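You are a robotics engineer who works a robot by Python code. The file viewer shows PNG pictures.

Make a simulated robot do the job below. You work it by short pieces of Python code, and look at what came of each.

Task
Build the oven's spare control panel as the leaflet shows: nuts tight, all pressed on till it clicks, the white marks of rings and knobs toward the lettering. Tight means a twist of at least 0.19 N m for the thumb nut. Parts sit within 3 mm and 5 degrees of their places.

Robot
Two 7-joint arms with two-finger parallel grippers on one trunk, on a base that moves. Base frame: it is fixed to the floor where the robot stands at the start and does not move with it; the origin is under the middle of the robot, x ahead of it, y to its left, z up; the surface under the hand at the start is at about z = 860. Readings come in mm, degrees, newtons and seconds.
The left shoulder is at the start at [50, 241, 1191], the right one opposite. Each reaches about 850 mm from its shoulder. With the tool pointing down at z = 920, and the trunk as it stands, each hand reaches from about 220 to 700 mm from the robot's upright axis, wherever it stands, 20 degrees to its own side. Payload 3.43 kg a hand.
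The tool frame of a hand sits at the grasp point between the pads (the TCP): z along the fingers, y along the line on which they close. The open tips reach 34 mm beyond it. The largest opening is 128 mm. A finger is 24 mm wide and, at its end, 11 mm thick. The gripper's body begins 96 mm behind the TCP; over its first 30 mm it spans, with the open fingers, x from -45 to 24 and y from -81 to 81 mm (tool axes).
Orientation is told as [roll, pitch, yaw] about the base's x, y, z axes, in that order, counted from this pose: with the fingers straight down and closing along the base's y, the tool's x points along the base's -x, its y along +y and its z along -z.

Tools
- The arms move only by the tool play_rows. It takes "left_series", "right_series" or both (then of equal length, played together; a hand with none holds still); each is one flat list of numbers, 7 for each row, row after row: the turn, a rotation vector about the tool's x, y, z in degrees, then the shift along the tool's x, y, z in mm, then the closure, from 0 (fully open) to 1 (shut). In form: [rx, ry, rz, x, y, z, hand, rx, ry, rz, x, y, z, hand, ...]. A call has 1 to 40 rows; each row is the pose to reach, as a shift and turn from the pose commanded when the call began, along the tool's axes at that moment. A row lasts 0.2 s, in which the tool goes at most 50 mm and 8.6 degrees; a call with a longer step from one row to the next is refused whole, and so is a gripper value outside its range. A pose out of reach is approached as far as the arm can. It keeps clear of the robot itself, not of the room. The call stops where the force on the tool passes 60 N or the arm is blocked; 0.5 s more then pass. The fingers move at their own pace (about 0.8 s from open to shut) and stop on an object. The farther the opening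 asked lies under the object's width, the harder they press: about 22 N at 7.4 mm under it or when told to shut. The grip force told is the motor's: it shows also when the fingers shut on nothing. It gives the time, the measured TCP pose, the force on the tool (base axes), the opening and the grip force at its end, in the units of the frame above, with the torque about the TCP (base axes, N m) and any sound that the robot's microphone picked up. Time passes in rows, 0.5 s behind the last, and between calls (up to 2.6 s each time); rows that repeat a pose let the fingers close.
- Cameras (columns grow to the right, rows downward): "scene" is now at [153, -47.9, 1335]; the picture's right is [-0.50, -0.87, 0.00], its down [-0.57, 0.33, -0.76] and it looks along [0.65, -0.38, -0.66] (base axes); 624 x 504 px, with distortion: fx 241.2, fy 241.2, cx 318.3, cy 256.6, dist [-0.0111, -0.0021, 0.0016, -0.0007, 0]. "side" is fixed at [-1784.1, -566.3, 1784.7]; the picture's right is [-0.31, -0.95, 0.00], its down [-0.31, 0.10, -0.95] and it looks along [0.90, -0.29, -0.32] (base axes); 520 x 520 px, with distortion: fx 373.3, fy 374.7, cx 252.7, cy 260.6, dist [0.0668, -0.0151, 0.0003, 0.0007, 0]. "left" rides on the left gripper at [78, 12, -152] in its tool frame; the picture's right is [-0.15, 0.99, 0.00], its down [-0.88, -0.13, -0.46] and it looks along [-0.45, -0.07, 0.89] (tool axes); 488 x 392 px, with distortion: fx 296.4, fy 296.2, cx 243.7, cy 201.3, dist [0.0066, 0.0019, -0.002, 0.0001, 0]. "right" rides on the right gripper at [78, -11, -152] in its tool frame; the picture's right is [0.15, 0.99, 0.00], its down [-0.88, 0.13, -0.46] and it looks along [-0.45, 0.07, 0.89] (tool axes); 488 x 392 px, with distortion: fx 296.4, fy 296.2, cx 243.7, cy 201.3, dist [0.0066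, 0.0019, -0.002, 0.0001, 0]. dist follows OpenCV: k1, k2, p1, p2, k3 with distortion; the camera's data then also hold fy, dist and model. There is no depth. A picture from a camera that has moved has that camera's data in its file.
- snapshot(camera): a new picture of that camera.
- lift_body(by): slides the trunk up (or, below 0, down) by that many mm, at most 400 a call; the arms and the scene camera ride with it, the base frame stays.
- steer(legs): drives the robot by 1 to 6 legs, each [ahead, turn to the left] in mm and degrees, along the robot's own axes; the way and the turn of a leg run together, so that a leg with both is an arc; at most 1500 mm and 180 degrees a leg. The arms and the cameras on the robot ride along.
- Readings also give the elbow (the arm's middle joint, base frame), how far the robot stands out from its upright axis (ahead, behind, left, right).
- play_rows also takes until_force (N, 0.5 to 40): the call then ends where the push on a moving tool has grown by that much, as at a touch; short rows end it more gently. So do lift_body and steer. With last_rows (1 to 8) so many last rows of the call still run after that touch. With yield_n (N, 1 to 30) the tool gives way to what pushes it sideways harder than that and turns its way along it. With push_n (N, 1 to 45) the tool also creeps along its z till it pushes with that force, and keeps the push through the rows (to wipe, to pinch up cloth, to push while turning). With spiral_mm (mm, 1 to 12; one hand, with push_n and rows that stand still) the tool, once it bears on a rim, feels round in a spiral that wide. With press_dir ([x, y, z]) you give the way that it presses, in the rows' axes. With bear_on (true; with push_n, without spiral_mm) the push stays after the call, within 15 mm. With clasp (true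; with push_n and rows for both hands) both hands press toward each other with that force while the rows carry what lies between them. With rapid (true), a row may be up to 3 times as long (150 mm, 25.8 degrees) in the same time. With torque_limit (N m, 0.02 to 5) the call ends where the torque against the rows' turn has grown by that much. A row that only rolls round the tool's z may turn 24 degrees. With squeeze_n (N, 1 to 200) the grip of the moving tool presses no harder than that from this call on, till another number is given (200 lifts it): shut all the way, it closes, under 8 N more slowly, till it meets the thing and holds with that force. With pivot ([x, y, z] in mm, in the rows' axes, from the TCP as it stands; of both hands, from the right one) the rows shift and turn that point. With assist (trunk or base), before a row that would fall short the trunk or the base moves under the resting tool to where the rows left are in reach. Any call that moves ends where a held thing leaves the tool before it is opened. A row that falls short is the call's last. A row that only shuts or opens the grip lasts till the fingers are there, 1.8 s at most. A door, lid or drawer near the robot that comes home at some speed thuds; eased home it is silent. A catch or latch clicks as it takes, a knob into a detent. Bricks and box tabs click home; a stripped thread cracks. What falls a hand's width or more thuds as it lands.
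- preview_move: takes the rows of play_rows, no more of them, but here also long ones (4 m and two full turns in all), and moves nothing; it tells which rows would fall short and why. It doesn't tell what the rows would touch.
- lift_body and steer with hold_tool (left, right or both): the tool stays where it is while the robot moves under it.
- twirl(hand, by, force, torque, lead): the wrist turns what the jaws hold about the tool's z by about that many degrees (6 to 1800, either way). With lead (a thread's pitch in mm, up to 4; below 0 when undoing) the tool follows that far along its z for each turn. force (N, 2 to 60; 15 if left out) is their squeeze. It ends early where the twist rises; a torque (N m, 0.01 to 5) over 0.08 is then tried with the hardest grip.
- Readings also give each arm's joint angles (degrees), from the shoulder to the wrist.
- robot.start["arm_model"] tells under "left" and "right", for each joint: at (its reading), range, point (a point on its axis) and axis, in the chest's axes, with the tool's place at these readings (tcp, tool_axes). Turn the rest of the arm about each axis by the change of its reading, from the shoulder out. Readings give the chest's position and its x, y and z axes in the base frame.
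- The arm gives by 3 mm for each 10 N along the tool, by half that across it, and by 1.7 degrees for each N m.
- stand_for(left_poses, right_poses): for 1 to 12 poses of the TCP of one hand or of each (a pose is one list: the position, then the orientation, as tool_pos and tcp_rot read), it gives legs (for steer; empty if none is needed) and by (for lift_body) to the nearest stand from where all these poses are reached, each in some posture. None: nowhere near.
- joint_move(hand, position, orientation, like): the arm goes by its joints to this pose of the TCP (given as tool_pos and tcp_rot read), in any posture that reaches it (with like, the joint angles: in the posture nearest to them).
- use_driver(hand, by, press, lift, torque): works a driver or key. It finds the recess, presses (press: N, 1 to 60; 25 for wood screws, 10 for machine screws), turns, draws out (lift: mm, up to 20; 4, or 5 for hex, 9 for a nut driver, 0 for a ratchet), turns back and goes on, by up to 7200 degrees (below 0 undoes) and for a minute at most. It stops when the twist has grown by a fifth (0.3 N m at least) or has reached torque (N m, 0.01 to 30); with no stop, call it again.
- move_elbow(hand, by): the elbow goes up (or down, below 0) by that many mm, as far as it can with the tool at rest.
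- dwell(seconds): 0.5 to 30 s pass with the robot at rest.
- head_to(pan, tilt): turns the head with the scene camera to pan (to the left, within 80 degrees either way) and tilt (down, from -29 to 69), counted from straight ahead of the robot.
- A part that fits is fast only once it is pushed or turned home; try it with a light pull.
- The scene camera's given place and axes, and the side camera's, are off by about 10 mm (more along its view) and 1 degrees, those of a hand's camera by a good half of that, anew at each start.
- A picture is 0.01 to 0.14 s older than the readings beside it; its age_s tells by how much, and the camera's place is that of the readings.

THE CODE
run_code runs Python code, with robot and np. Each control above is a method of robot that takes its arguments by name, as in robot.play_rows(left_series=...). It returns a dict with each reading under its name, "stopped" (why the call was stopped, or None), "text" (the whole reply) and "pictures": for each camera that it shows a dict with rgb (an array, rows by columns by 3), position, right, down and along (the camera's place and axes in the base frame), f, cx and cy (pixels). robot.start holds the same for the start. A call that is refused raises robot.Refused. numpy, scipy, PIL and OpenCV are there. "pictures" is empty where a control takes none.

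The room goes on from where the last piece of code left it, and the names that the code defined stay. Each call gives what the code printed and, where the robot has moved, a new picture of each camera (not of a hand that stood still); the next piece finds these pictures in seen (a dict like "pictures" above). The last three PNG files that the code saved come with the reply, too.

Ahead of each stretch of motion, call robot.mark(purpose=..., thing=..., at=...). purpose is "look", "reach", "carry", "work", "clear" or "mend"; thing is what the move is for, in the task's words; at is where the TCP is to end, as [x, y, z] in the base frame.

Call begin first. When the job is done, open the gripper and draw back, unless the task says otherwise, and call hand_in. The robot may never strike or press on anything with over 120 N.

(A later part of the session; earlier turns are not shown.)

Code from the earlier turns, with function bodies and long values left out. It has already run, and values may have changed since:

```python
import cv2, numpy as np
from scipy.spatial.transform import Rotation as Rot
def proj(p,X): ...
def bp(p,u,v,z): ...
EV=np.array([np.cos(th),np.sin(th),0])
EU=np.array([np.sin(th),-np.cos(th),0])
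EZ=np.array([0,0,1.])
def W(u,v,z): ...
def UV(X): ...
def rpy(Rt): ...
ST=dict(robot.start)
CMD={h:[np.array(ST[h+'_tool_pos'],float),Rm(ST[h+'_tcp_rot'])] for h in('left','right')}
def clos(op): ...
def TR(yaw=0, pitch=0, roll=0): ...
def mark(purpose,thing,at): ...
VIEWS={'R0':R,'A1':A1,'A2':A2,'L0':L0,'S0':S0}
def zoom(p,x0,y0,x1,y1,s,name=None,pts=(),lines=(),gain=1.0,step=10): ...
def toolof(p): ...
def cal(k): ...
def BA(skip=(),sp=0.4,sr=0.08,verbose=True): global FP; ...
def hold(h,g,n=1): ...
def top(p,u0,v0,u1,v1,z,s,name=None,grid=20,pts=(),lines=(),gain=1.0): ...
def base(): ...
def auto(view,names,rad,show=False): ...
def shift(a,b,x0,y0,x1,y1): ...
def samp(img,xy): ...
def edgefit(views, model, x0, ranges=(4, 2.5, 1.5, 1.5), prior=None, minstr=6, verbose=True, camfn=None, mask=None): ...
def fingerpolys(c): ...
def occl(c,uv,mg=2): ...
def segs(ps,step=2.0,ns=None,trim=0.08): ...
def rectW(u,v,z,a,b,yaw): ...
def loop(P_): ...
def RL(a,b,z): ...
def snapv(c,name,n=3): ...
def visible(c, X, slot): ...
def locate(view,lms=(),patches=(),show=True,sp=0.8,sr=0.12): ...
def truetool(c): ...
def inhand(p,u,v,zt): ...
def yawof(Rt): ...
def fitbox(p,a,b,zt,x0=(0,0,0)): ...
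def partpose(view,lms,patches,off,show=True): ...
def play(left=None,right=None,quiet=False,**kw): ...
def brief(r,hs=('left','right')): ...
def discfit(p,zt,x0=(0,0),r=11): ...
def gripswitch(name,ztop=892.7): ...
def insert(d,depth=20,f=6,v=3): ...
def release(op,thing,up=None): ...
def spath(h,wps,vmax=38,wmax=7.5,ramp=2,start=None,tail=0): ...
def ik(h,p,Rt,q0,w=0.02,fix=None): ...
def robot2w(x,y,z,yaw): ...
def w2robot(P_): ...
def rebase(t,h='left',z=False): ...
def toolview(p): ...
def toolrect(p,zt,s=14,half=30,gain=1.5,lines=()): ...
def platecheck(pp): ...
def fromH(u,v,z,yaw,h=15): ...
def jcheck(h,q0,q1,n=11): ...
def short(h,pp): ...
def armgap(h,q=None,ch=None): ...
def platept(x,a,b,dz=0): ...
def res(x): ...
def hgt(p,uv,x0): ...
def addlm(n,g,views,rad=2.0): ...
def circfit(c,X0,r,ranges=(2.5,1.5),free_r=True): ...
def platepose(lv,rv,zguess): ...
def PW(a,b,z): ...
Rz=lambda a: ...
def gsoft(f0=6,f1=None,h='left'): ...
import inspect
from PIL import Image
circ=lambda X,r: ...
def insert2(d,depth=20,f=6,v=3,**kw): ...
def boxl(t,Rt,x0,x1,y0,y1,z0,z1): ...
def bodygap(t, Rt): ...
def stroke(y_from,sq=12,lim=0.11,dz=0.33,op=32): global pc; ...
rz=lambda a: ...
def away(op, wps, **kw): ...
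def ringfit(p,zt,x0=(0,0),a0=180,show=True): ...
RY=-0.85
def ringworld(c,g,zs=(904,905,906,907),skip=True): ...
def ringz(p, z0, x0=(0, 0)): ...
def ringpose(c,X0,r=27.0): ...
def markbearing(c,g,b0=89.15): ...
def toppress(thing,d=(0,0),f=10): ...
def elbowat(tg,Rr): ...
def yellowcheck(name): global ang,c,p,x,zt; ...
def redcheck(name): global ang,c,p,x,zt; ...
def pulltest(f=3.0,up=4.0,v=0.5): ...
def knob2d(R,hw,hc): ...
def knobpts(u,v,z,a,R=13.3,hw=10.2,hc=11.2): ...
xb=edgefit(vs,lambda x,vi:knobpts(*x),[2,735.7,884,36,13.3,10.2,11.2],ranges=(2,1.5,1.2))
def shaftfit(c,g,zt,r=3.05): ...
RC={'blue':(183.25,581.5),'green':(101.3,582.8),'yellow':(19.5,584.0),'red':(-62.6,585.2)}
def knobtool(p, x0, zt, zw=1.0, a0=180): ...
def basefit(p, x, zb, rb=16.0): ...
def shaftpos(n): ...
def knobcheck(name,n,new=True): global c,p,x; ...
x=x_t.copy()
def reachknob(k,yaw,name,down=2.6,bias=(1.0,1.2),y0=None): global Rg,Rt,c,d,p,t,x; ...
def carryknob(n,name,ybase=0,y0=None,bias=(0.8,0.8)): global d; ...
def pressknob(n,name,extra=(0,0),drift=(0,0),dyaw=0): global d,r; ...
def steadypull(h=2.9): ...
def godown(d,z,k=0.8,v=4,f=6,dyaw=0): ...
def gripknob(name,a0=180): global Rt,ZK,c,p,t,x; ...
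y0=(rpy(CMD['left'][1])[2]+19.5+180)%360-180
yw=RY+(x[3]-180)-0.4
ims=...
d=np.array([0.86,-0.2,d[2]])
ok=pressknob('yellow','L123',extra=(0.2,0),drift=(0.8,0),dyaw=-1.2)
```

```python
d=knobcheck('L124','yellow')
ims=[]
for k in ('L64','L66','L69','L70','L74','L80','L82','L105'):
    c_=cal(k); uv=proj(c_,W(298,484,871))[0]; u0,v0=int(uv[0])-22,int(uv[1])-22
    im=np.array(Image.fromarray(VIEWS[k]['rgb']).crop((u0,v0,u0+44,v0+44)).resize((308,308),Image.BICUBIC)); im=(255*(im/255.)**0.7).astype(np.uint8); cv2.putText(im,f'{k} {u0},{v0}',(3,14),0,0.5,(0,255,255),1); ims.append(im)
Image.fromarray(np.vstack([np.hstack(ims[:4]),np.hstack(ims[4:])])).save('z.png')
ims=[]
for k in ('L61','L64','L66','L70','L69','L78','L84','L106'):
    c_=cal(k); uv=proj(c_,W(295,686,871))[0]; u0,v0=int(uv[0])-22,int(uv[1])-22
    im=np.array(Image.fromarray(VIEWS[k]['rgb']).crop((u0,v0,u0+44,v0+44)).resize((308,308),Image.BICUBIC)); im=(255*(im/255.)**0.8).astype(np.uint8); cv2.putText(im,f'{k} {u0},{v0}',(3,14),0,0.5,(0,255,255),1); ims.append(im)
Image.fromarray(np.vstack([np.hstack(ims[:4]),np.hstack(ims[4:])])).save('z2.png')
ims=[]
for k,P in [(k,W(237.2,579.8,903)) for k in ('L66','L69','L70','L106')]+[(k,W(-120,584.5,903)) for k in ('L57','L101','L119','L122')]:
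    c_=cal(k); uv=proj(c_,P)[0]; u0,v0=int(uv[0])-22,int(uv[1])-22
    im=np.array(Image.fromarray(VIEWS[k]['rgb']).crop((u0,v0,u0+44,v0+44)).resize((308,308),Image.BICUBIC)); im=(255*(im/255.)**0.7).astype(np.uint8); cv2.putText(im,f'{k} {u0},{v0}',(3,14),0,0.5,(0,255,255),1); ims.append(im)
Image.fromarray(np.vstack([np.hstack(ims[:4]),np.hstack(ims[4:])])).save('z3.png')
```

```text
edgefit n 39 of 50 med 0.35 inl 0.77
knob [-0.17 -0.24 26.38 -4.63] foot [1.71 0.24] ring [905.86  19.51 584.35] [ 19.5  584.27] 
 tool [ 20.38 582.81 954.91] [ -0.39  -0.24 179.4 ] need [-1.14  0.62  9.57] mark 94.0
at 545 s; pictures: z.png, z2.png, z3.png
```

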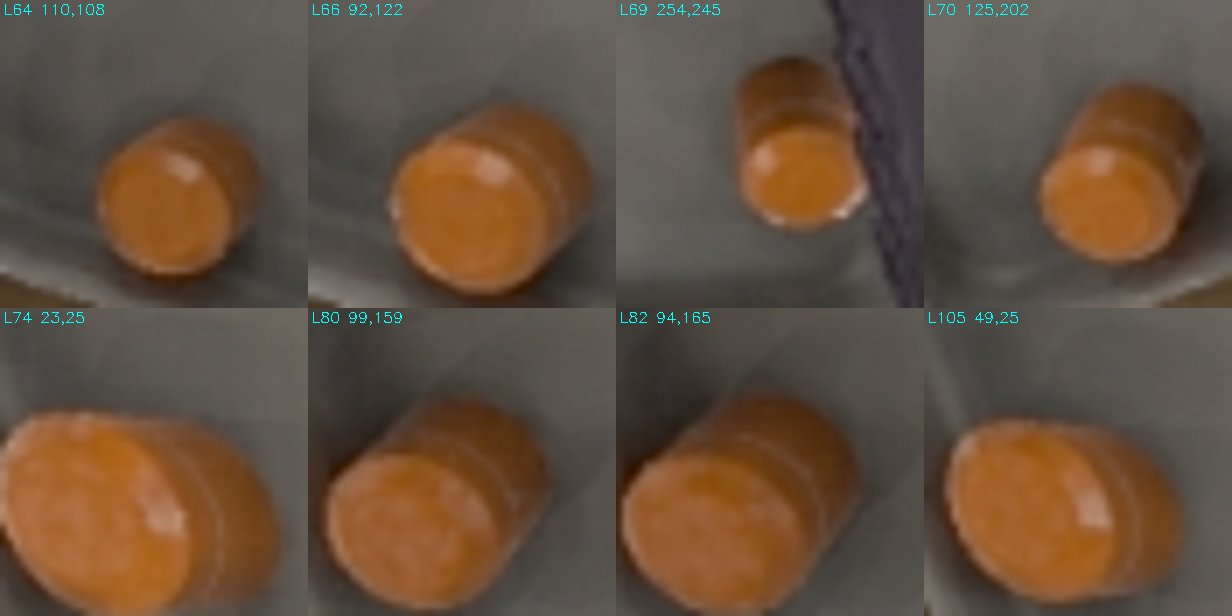

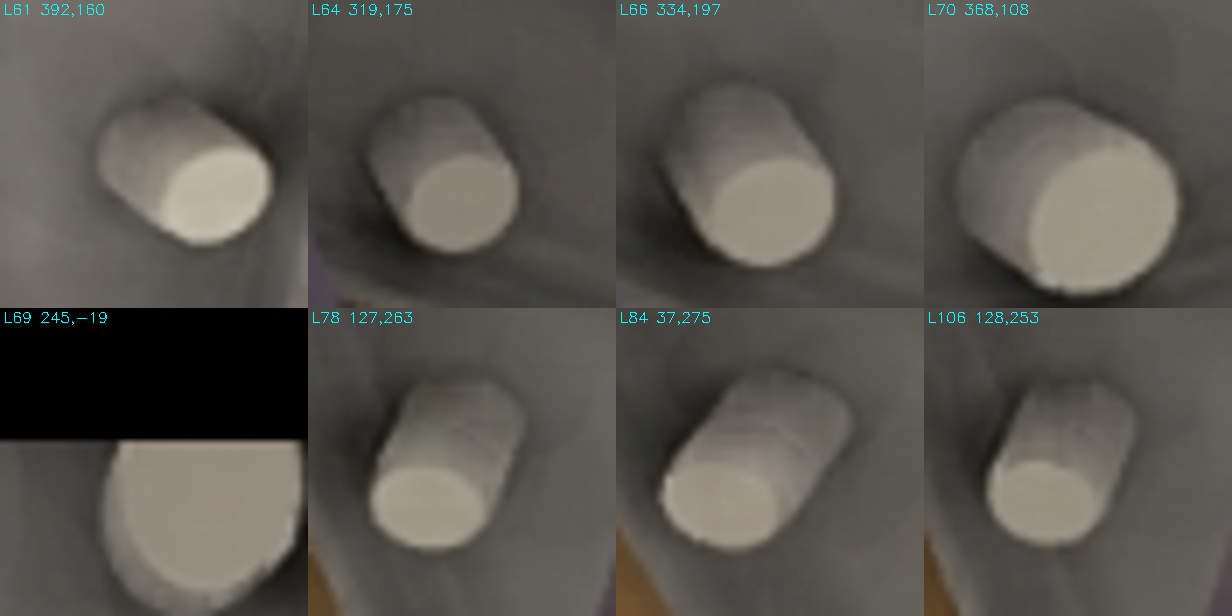

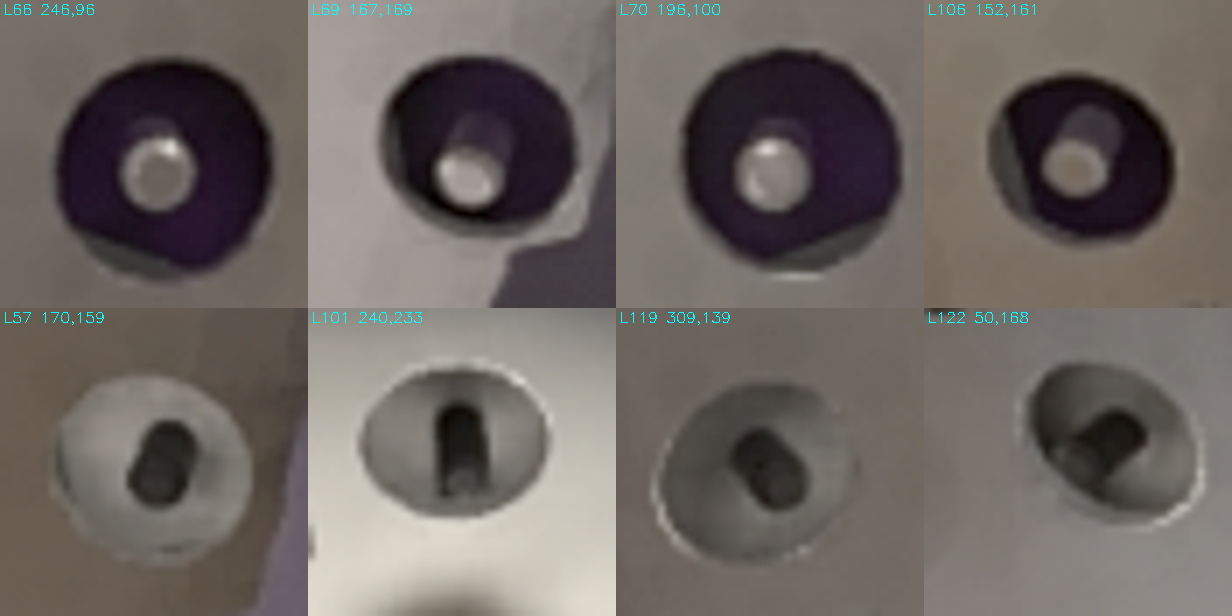

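```python
ims=[toolrect(VIEWS[k],26.4,s=14,half=25,gain=1.5,lines=[[(-20,0.15),(-2,0.15)],[(24,0.15),(25,0.15)]]) for k in ('L123','L124')]
Image.fromarray(np.hstack(ims)).save('z.png')
def topfit(ks,g,r,arc=None):
    vs=[cal(k) for k in ks]; th=np.linspace(0,2*np.pi,28,endpoint=False)
    def mdl(x,vi):
        a=th
        if arc:
            dv=UV(W(*g)-vs[vi]['position']); a=np.arctan2(dv[1],dv[0])+np.linspace(-arc,arc,18)
        return np.outer(x[0]+x[3]*np.cos(a),EU)+np.outer(x[1]+x[3]*np.sin(a),EV)+x[2]*EZ,np.outer(-np.sin(a),EU)+np.outer(np.cos(a),EV)
    return edgefit(vs,mdl,list(g)+[r],ranges=(3,2,1.5,1.2),minstr=4)
def tri2(obs):
    A=[];b=[]
    for k,u,v in obs:
        c_=cal(k); o=c_['position']; dd=bp(c_,u,v,880.)-o; dd/=np.linalg.norm(dd); M=np.eye(3)-np.outer(dd,dd); A.append(M); b.append(M@o)
    return np.round(UV(np.linalg.lstsq(np.vstack(A),np.concatenate(b),rcond=None)[0]),2)
px=lambda u0,v0,X,Y:(u0+(X%308)/7-0.5,v0+(Y%308)/7-0.5)
g=tri2([('L64',*px(110,108,165,210)),('L66',*px(92,122,470,215)),('L69',*px(254,245,803,177)),('L70',*px(125,202,1110,203)),('L80',*px(99,159,413,530))]); print('lens top',g)
LENS=topfit(['L64','L66','L70','L80','L82','L105'],g,8); print(np.round(LENS,2))
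g=tri2([('L61',*px(392,160,218,195)),('L64',*px(319,175,465,203)),('L70',*px(368,108,1105,220)),('L78',*px(127,263,428,508)),('L84',*px(37,275,720,507))]); print('cap top',g)
CAP=topfit(['L61','L64','L66','L70','L78','L84','L106'],g,7.5); print(np.round(CAP,2))
g=tri2([('L66',*px(246,96,158,174)),('L69',*px(167,169,468,178)),('L70',*px(196,100,773,176)),('L106',*px(152,161,1074,168))]); print('lamp pin top',g)
g=tri2([('L57',*px(170,159,159,479)),('L101',*px(240,233,462,485)),('L119',*px(309,139,779,482)),('L122',*px(50,168,1082,463))]); print('white pin top',g)
```

```text
lens top [300.99 487.13 877.87]
  edgefit n 167 of 168 med 0.2 inl 0.9
[301.42 487.21 877.73   7.94]
cap top [297.87 683.88 879.5 ]
  edgefit n 187 of 196 med 0.24 inl 0.9
[297.84 683.58 879.64   7.35]
lamp pin top [237.5  579.55 906.06]
white pin top [-120.03  585.53  904.24]
at 545 s; pictures: z.png
```

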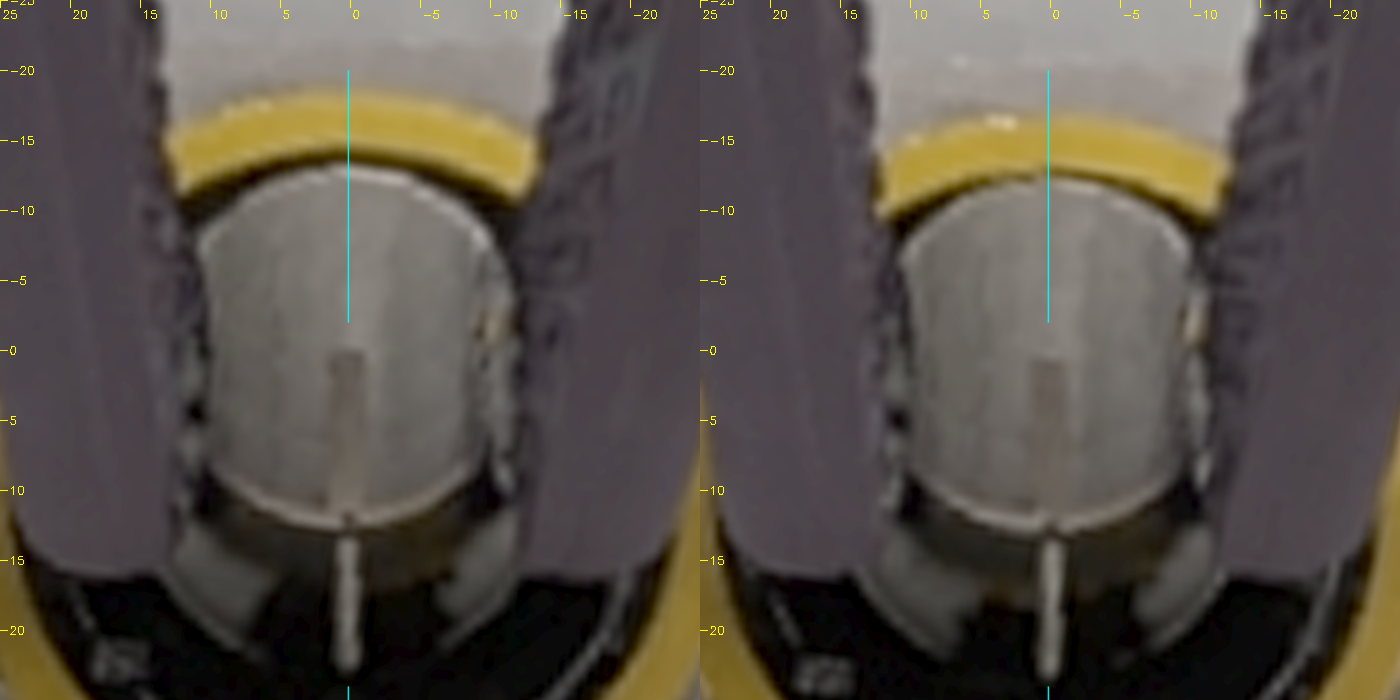

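```python
def leanR(yaw,lean): return Rot.from_rotvec(-EV*lean,degrees=True).as_matrix()@TR(yaw)
Rl=leanR(-92,6); print('finger direction',np.round(UV(Rl[:,2]),2))
LP=W(301.3,487.2,869.6)
tg=LP-Rl@np.array([-3.5,0,34.5]); print(np.round(UV(tg),1))
for h in (0,15,30,50): print(h,bodygap(tg+EZ*h,Rl))
print([np.round(UV(tg+Rl@np.array([a,b,34.5])),1).tolist() for a in (-12,12) for b in (-25,25)])
hov=tg+EZ*15+W(1.0,1.0,0)
ph=CMD['left'][0].copy(); Rc=CMD['left'][1]; p0=ph-EZ*2.8; CMD['left'][0]=p0
pp=away(34,[(p0+EZ*18,Rc,clos(34)),(W(55,565,986),TR(-166),clos(32)),(W(215,505,978),leanR(-104,4),clos(28)),(hov+W(-12,2,26),Rl,clos(28)),(hov+EZ*7,Rl,clos(28)),(hov,Rl,clos(28))],vmax=34,wmax=8.0,ramp=3,tail=1)
CMD['left'][0]=ph
print(short('left',pp)); print([np.round(UV(a)).astype(int).tolist() for a,b,g in pp]); print([min(bodygap(a,b)) for a,b,g in pp]); print(elbowat(hov,Rl))
top(cal('L66'),270,445,340,515,871,10,name='z.png',gain=1.5,grid=10)
```

```text
finger direction [ 0.1  -0.   -0.99]
[294.2 487.3 903.5]
0 [38, 18, 95, 40, 42]
15 [38, 22, 95, 39, 47]
30 [38, 27, 96, 38, 52]
50 [37, 36, 98, 38, 61]
[[308.9, 461.9, 870.4], [310.6, 511.9, 870.6], [285.0, 462.8, 867.9], [286.8, 512.7, 868.1]]
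(19, 'every row is in reach')
[[21, 585, 954], [21, 585, 962], [21, 585, 974], [32, 578, 982], [54, 566, 986], [72, 557, 986], [89, 549, 986], [107, 541, 985], [126, 534, 984], [145, 527, 983], [165, 520, 982], [186, 514, 980], [209, 507, 979], [238, 499, 972], [266, 494, 958], [285, 490, 943], [294, 488, 930], [295, 488, 922], [295, 488, 919]]
[261, 260, 259, 247, 99, 99, 99, 99, 99, 99, 99, 99, 99, 77, 52, 35, 25, 22, 21]
([55, 29, -62, 122, 67, -107, 5], np.float64(0.0), [-8.0, 507.0, 1043.0])
at 545 s; pictures: scene, side, z.png
```

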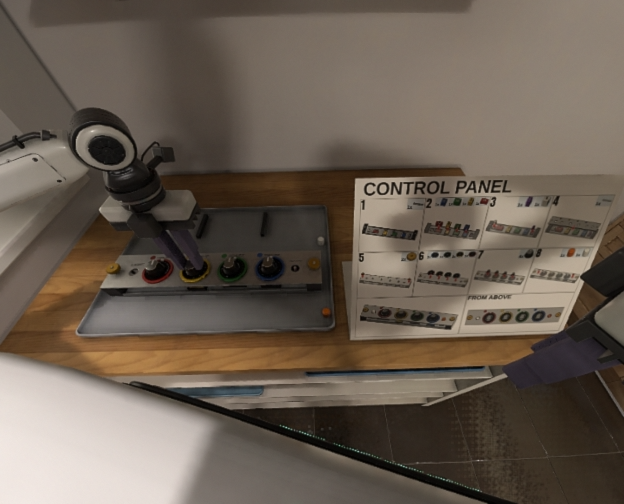

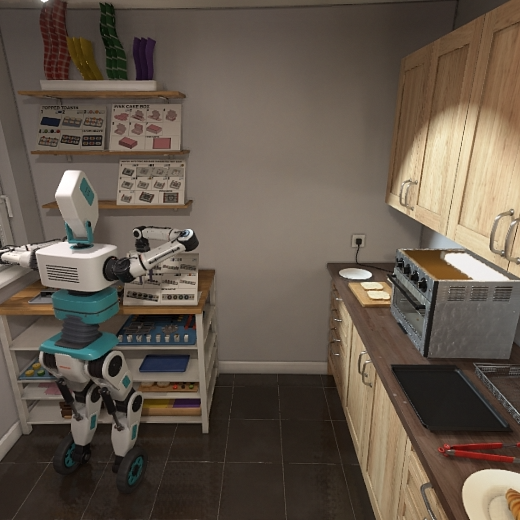

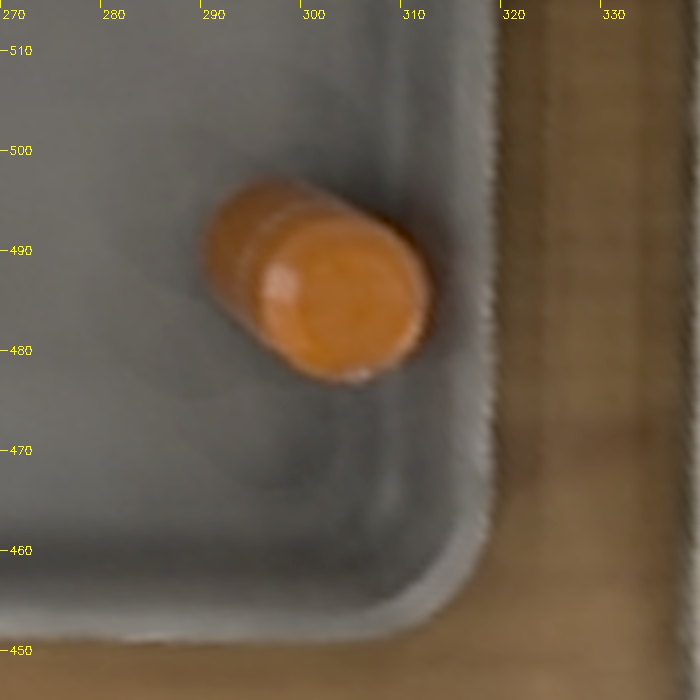

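```python
mark('clear','knob',pp[2][0]); play(left=[(p0,Rc,1.0)]+pp[:1],quiet=True)
mark('reach','orange lens',tg); r=play(left=pp[1:],squeeze_n=6)
def capfit(p,X0,n,r,zw=3.0,arc=None):
    # top circle of a cap whose axis is n, all in the tool frame; the centre's depth along n is held near X0
    tc=toolview(p); e1=np.cross([0,1,0],n); e1/=np.linalg.norm(e1); e2=np.cross(n,e1); th=np.linspace(0,2*np.pi,32,endpoint=False)
    mdl=lambda x,vi:(X0+x[0]*e1+x[1]*e2+x[2]*n+x[3]*(np.outer(np.cos(th),e1)+np.outer(np.sin(th),e2)),np.outer(-np.sin(th),e1)+np.outer(np.cos(th),e2))
    x=edgefit([tc],mdl,[0,0,0,r],ranges=(4,2.5,1.5,1.2),prior=lambda x:[x[2]*zw,(x[3]-r)*1.0],minstr=4)
    return X0+x[0]*e1+x[1]*e2+x[2]*n,x[3],mdl(x,0)[0]
p=snapv('left','L125',4); c=locate('L125',['studR','mB2']); t,Rt=truetool(c)
n_=Rt.T@-EZ; Xc,rr,pts=capfit(p,Rt.T@(W(*LENS[:3])-t),n_,7.95)
print(np.round(UV(t),2),np.round(Xc,2),round(rr,2),np.round(UV(t+Rt@Xc),2))
zoom(p,215,145,295,215,10,name='z.png',gain=1.4,lines=[proj(toolview(p),pts)])
```

```text
t 550.4 stopped: None
  left uvz [295.1 488.4 919.3] rpy [  0.2  -5.7 -91.6] err [-0.1  0.1  0.8] F [0.3 0.  0.3] M [ 0.03  0.01 -0.01] op 28.3 gf 0.0
    q [68, 33, -75, 122, 75, -96, 10] elbow [ -21.  530. 1098.]
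  locate L125 [ 0.11  0.18 -0.04  0.01 -0.01 -0.01] {'studR': [0.0, 0.0]}
  edgefit n 30 of 32 med 0.12 inl 0.93
[295.47 488.58 919.57] [-2.22 -1.23 42.28] 7.99 [301.92 487.23 877.73]
at 550 s; pictures: scene, left, side, z.png
```

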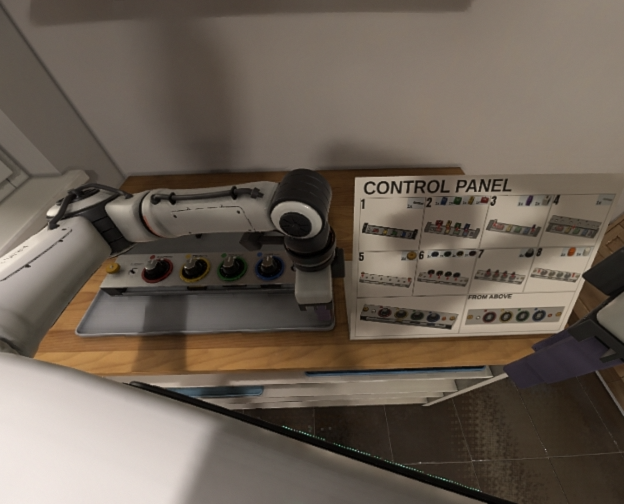

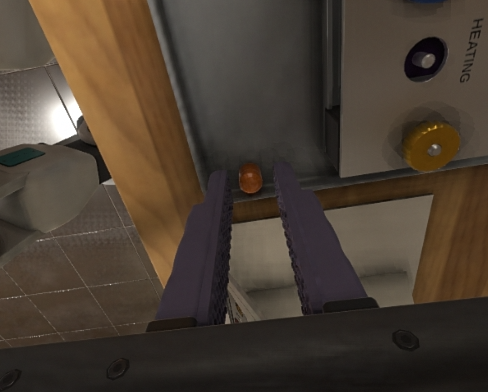

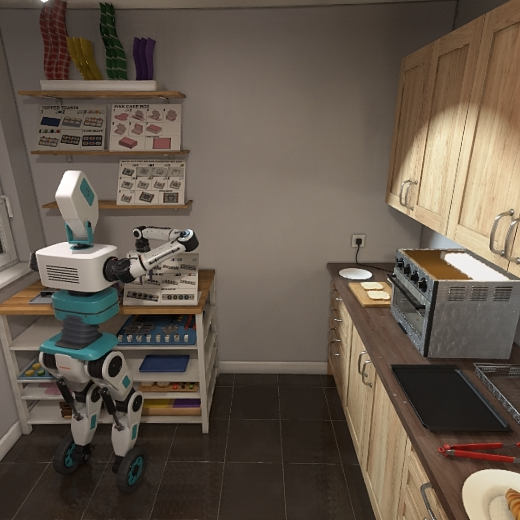

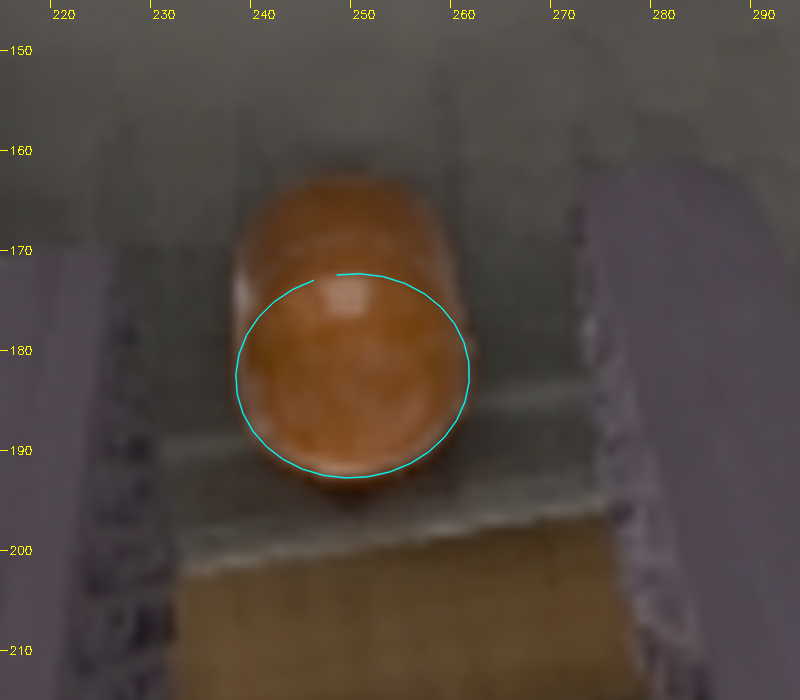

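```python
r=godown((-0.15,-1.25),CMD['left'][0][2]-15.7,0.85,v=4,f=5)
if not r['stopped']: gsoft(6)
brief(r,('left',))
p=snapv('left','L126',4); c=locate('L126',['studR']); t,Rt=truetool(c)
n_=Rt.T@-EZ; Xc,rr,pts=capfit(p,Rt.T@(W(301.9,487.2,LENS[2])-t),n_,7.95)
print(np.round(UV(t),2),np.round(Xc,2),round(rr,2),np.round(UV(t+Rt@Xc),2),np.round(n_,3))
zoom(p,215,150,295,220,10,name='z.png',gain=1.4,lines=[proj(toolview(p),pts),proj(toolview(p),pts+n_*15)])
```

```text
opening 15.4 grip 5.4
t 551.7 stopped: None
  left uvz [293.8 486.6 902.8] rpy [  0.2  -5.7 -91.6] err [-1.3 -0.7 -0. ] F [-0.3 -0.  -0.2] M [-0.02 -0.02  0.  ] op 15.4 gf 5.4
    q [66, 34, -76, 122, 72, -95, 10] elbow [ -26.  525. 1092.]
  locate L126 [-0.53 -0.2   0.35 -0.01  0.04  0.01] {'studR': [-0.0, -0.0]}
  edgefit n 29 of 32 med 0.15 inl 1.0
[293.84 486.11 902.84] [-5.16  0.14 25.77] 8.02 [301.61 486.06 877.73] [ 0.102 -0.001  0.995]
at 553 s; pictures: scene, left, side, z.png
```

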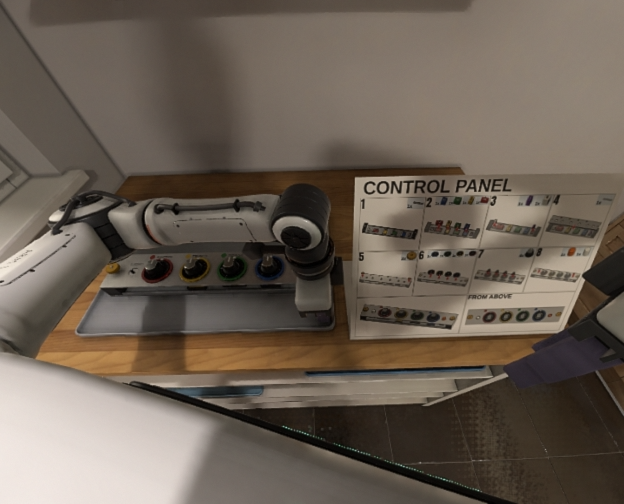

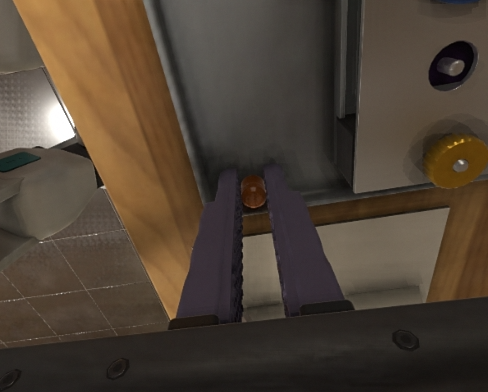

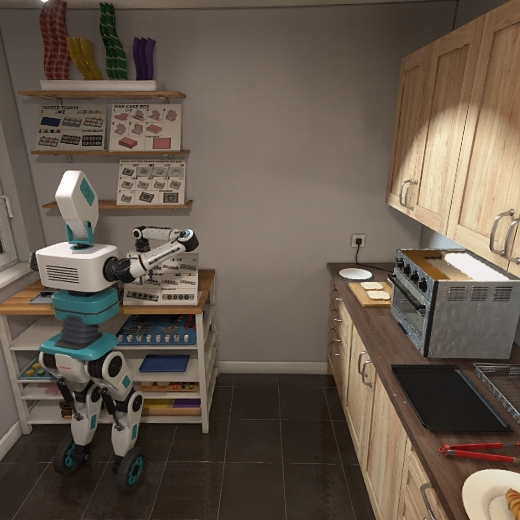

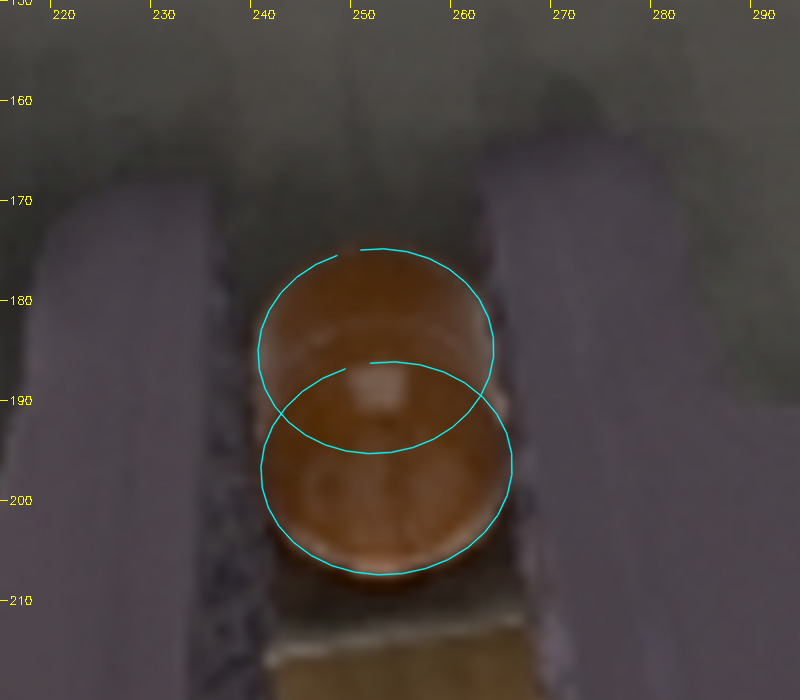

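```python
XL=Xc.copy(); NL=n_.copy(); OFF=XL+NL*15.0
LPIN=W(237.4,579.6,906)
tgt=LPIN-Rl@OFF+EZ*6+W(0.5,0.6,0); p0=CMD['left'][0].copy()
pp=spath('left',[(p0+EZ*22+W(-2,0,0),Rl,1.0),(W(278,503,958),Rl,1.0),(W(243,560,970),Rl,1.0),(tgt+EZ*8,Rl,1.0),(tgt,Rl,1.0)],vmax=24,tail=1)
s_=short('left',pp); print(s_); print([np.round(UV(a+b@OFF)).astype(int).tolist() for a,b,g in pp]); gp=[min(bodygap(a,b)) for a,b,g in pp]; print(gp)
if 'every row' in s_[1] and min(gp)>=15:
    mark('carry','orange lens',tgt-EZ*14.5); r=play(left=pp,squeeze_n=10)
    p=snapv('left','L127',4); c=locate('L127',['studR','mB2','dB2']); t,Rt=truetool(c)
    Xc,rr,pts=capfit(p,XL,NL,7.95); print(np.round(Xc,2),round(rr,2)); X=t+Rt@(Xc+NL*15); print(np.round(UV(t),2),'need',np.round(UV(LPIN-X),2))
    print('blue',np.round(ringworld(c,RC['blue']),2),'hP',np.round(circfit(c,W(238.3,580.5,901.3),10),2))
    zoom(p,215,145,295,225,10,name='z.png',gain=1.4,lines=[proj(toolview(p),pts),proj(c,circ(LPIN,3)),proj(c,circ(W(238.3,580.5,901.3),10))])
```

```text
(10, 'every row is in reach')
[[303, 487, 871], [301, 487, 886], [294, 494, 907], [282, 508, 920], [270, 527, 926], [259, 547, 929], [246, 567, 929], [239, 579, 923], [238, 580, 915], [238, 580, 912]]
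[20, 25, 34, 40, 48, 60, 73, 82, 83, 84]
t 555.6 stopped: None
  left uvz [230.  578.8 953.1] rpy [  0.2  -5.7 -91.6] err [-0.  -1.4  1. ] F [-0.4  0.1  0.5] M [ 0.02  0.02 -0.02] op 15.4 gf 8.7
    q [71, 45, -68, 113, 82, -97, -10] elbow [ -76.  512. 1125.]
  locate L127 [ 0.03  0.04  0.15 -0.02  0.01 -0.01] {'studR': [-0.2, -0.2], 'mB2': [0.8, 0.5], 'dB2': [-0.4, -0.3]}
  edgefit n 29 of 32 med 0.27 inl 0.93
[-3.41  0.03 25.59] 8.35
[229.54 578.86 951.68] need [ 2.01  0.79 -5.55]
blue [905.5  183.   581.35] hP [237.94 580.82  10.12]
at 556 s; pictures: scene, left, side, z.png
```

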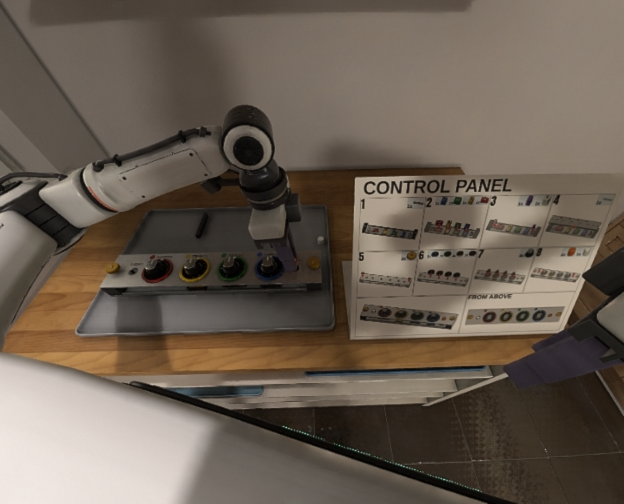

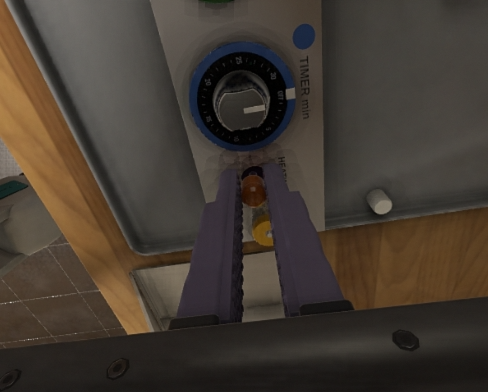

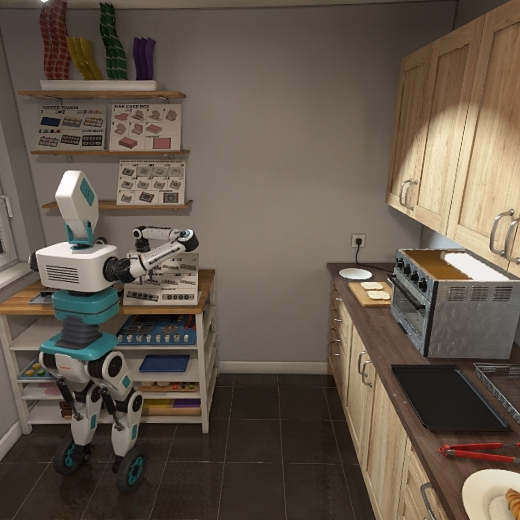

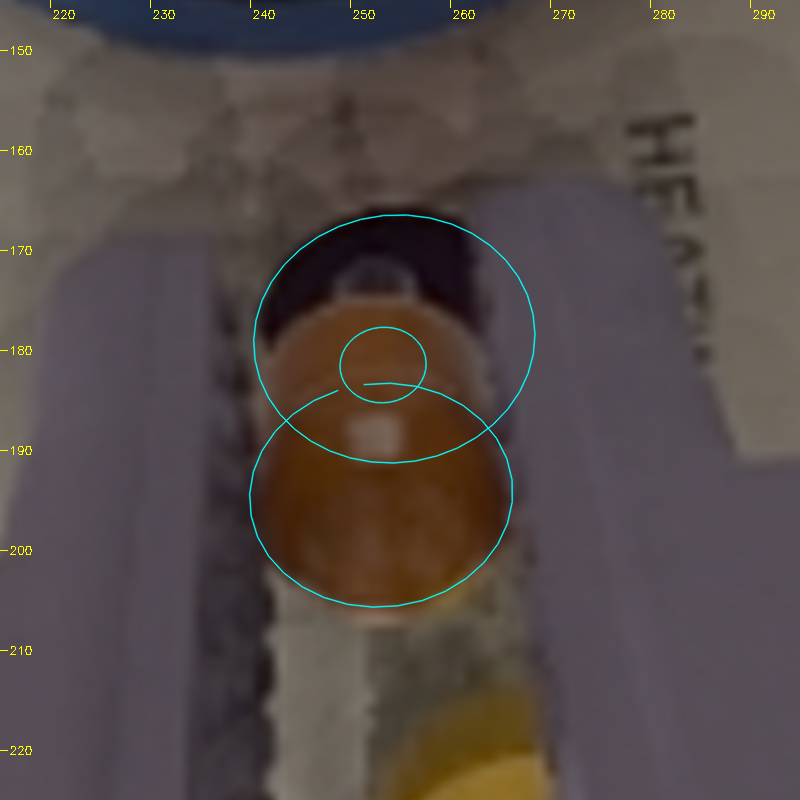

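```python
E=bp(c,252.5,170.6,897.9); dv=E-c['position']; dv[2]=0; dv/=np.linalg.norm(dv); Pb=E+dv*3.05; print('pin foot',np.round(UV(Pb),2))
X=t+Rt@OFF; print('lens foot',np.round(UV(X),2),'axis',np.round(UV(Rt@NL),3))
Pm=(Pb+LPIN-W(0.25,0,0))/2; d=UV(Pm-X); print(np.round(d,2))
if np.hypot(d[0],d[1])<2:
    mark('work','orange lens',CMD['left'][0]-EZ*14)
    r=insert2((d[0]*0.9+0.2,d[1]*0.85),depth=20,f=6,v=1.5,squeeze_n=14)
    p=snapv('left','L128',4); c=locate('L128',['studR','mB2','dB2']); t,Rt=truetool(c)
    X=t+Rt@OFF; print(np.round(UV(t),2),'foot',np.round(UV(X),2),'blue',np.round(ringworld(c,RC['blue']),2))
    zoom(p,215,145,295,225,10,name='z.png',gain=1.4,lines=[proj(toolview(p),capfit(VIEWS['L126'],XL,NL,7.95)[2])])
```

```text
pin foot [236.12 579.92 897.9 ]
lens foot [237.15 578.88 911.54] axis [-0.004  0.001 -1.   ]
[-0.52  0.88 -9.59]
t 559.0 stopped: stopped in row 15 (left hand): the force on the tool changed by as much as was asked; the 
  left uvz [229.7 580.3 939.8] rpy [  0.2  -5.8 -91.6] err [-0.1 -0.7  0. ] F [-0.2 -0.9  0.9] M [-0.    0.01  0.03] op 15.3 gf 13.1
    q [70, 46, -70, 113, 80, -95, -11] elbow [ -81.  514. 1119.]
  locate L128 [-0.89 -0.35  0.3  -0.06  0.08 -0.01] {'studR': [-0.4, -0.2], 'mB2': [1.0, 0.5], 'dB2': [-0.6, -0.3]}
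[230.12 579.94 937.34] foot [237.78 579.91 897.21] blue [905.75 182.89 581.31]
  edgefit n 29 of 32 med 0.15 inl 1.0
at 559 s; pictures: scene, left, side, z.png
```

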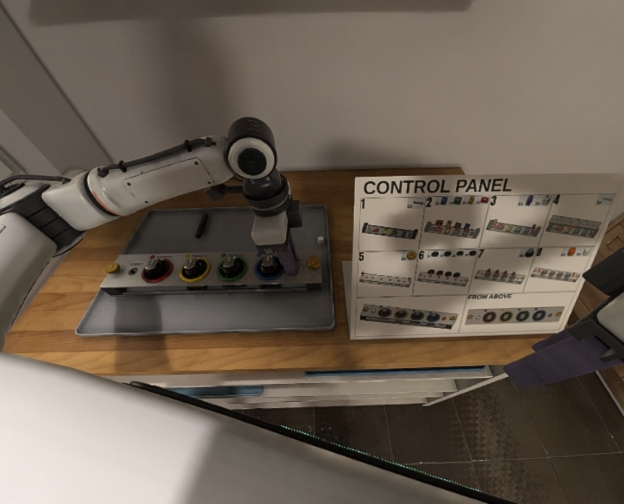

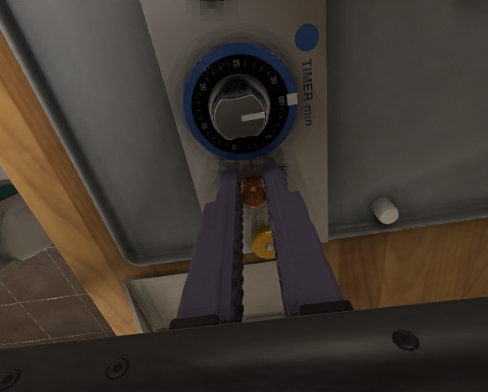

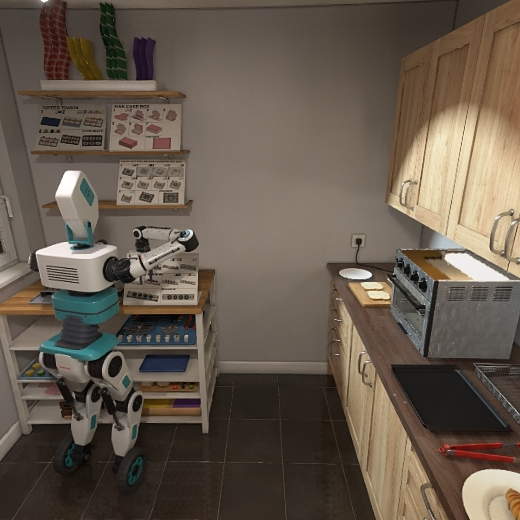

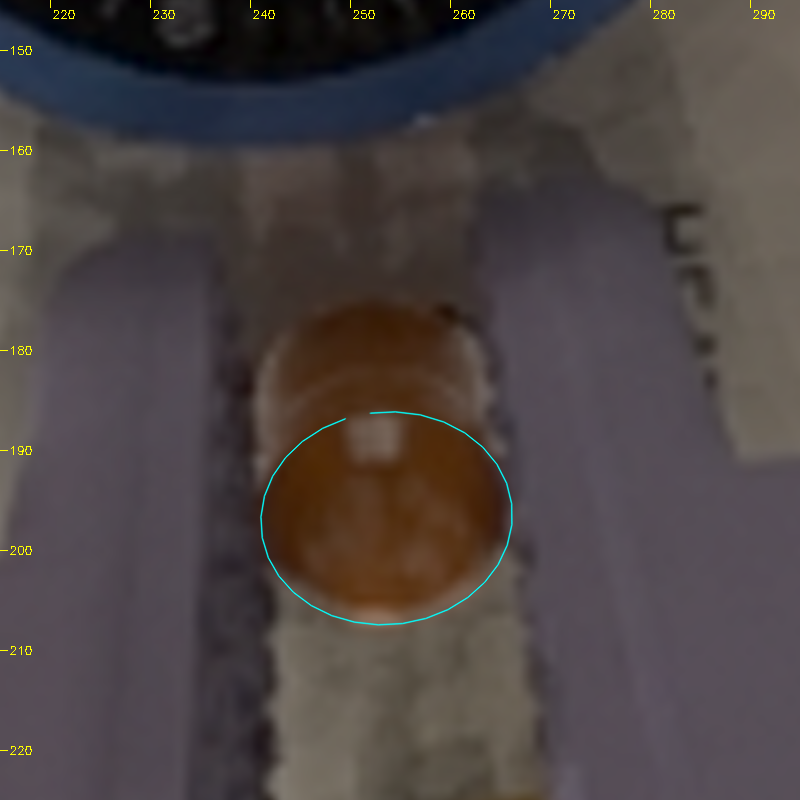

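```python
mark('work','orange lens',CMD['left'][0]+EZ*1.5)
p0=CMD['left'][0].copy(); Rc=CMD['left'][1]
r=play(left=[(p0+EZ*0.3,Rc,clos(22)),(p0+EZ*2.9,Rc,clos(22)),(p0+EZ*2.9,Rc,clos(22))],quiet=True)
p=snapv('left','L129',3); c=locate('L129',['studR','mB2','dB2'],show=False); t,Rt=truetool(c); print(np.round(UV(t),2))
gsoft(7)
r=insert2((0,0),depth=7,f=8,v=0.9,squeeze_n=16)
p=snapv('left','L130',4); c=locate('L130',['studR','mB2','dB2'],show=False); t,Rt=truetool(c); print(np.round(UV(t),2))
ims=[zoom(VIEWS[k],225,150,285,220,9,gain=1.4) for k in ('L129','L130')]; Image.fromarray(np.hstack([np.array(i) for i in ims])).save('z.png')
```

```text
[230.03 580.8  939.98]
opening 15.3 grip 6.9
t 563.5 stopped: stopped in row 8 (left hand): the force on the tool changed by as much as was asked; the c
  left uvz [229.8 580.9 941.4] rpy [  0.3  -6.  -91.6] err [-0.  -0.   0.9] F [-0.3  0.6  0.8] M [-0.01 -0.01 -0.03] op 14.9 gf 13.4
    q [70, 46, -69, 113, 80, -95, -11] elbow [ -80.  514. 1120.]
[229.74 579.6  940.05]
at 563 s; pictures: scene, side, z.png
```

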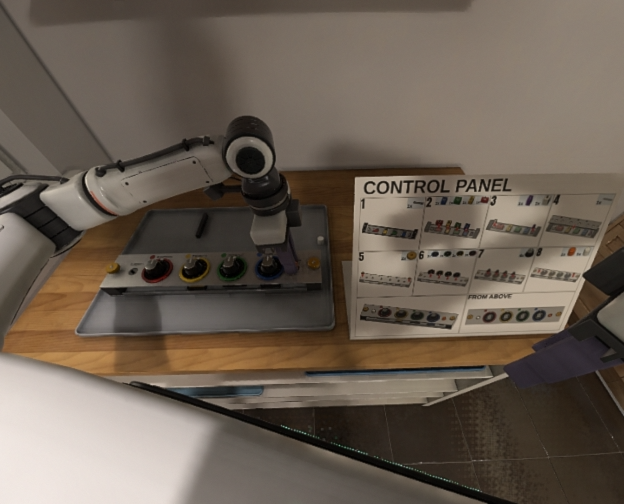

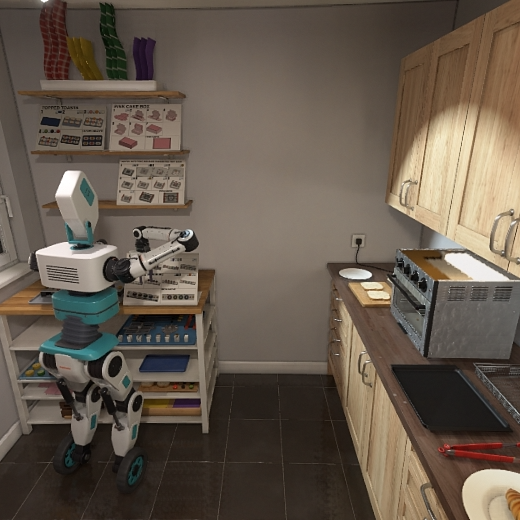

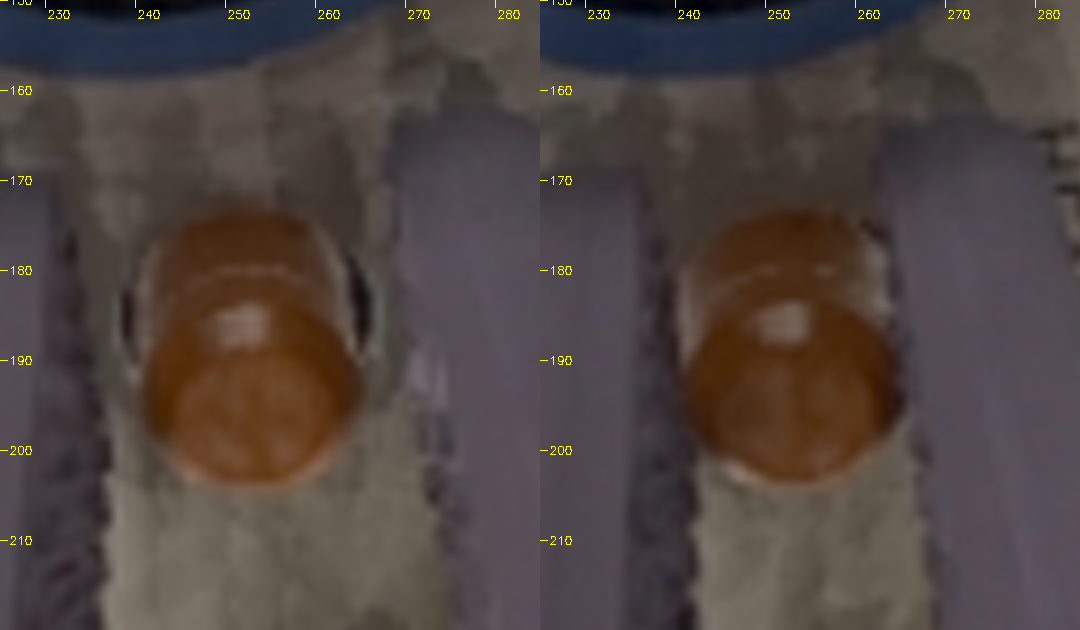

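```python
HEARD=[]
_pr=robot.play_rows
def upd(r):
    for k,v in r.items():
        if k not in('pictures',): ST[k]=v
    for ln in r['text'].split('\n'):
        if 'heard' in ln: HEARD.append((r.get('time'),ln)); print('  [sound]',ln)
    return r
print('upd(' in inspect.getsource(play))
F,dz=steadypull(3.0)
p=snapv('left','L131',4); c=locate('L131',['studR','mB2','dB2'],show=False); t,Rt=truetool(c); print(np.round(UV(t),2))
ims=[zoom(VIEWS[k],225,150,285,220,9,gain=1.4) for k in ('L130','L131')]; Image.fromarray(np.hstack([np.array(i) for i in ims])).save('z.png')
```

```text
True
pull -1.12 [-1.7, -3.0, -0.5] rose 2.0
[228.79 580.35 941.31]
at 565 s; pictures: scene, side, z.png
```

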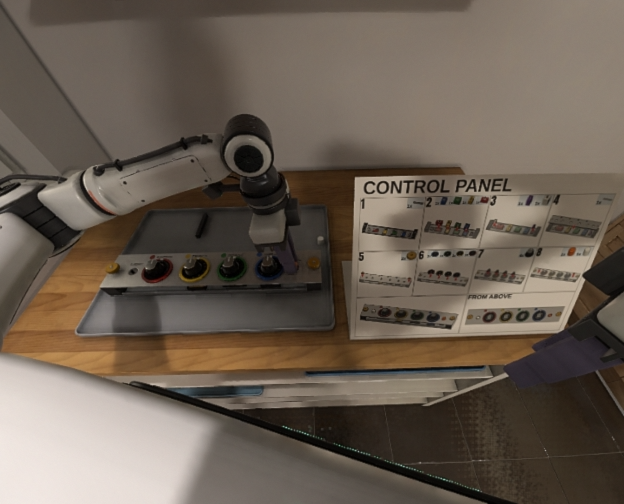

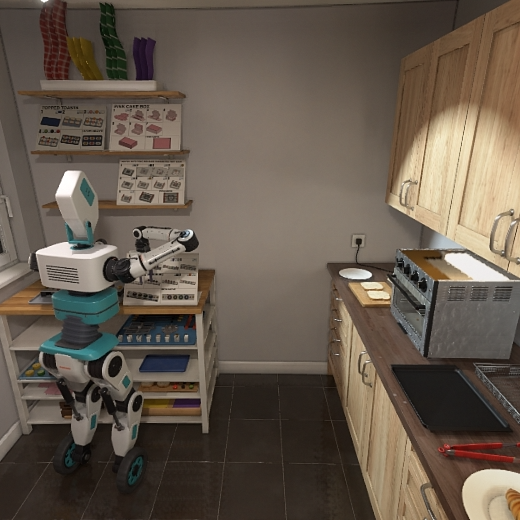

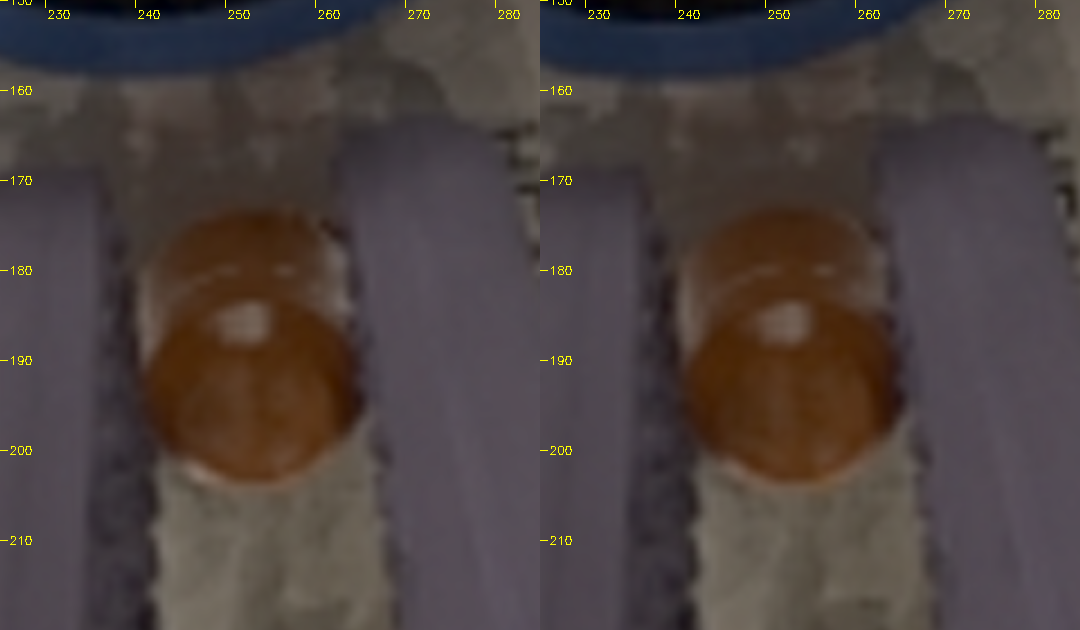

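```python
F,dz=steadypull(1.1)
p=snapv('left','L132',4); c=locate('L132',['studR','mB2','dB2'],show=False); t,Rt=truetool(c); print(np.round(UV(t),2))
ims=[zoom(VIEWS[k],225,150,285,220,9,gain=1.4) for k in ('L131','L132')]; Image.fromarray(np.hstack([np.array(i) for i in ims])).save('z.png')
```

```text
pull -0.32 [-0.4, -0.9, -0.2] rose 2.3
[228.28 579.69 945.02]
at 566 s; pictures: scene, side, z.png
```

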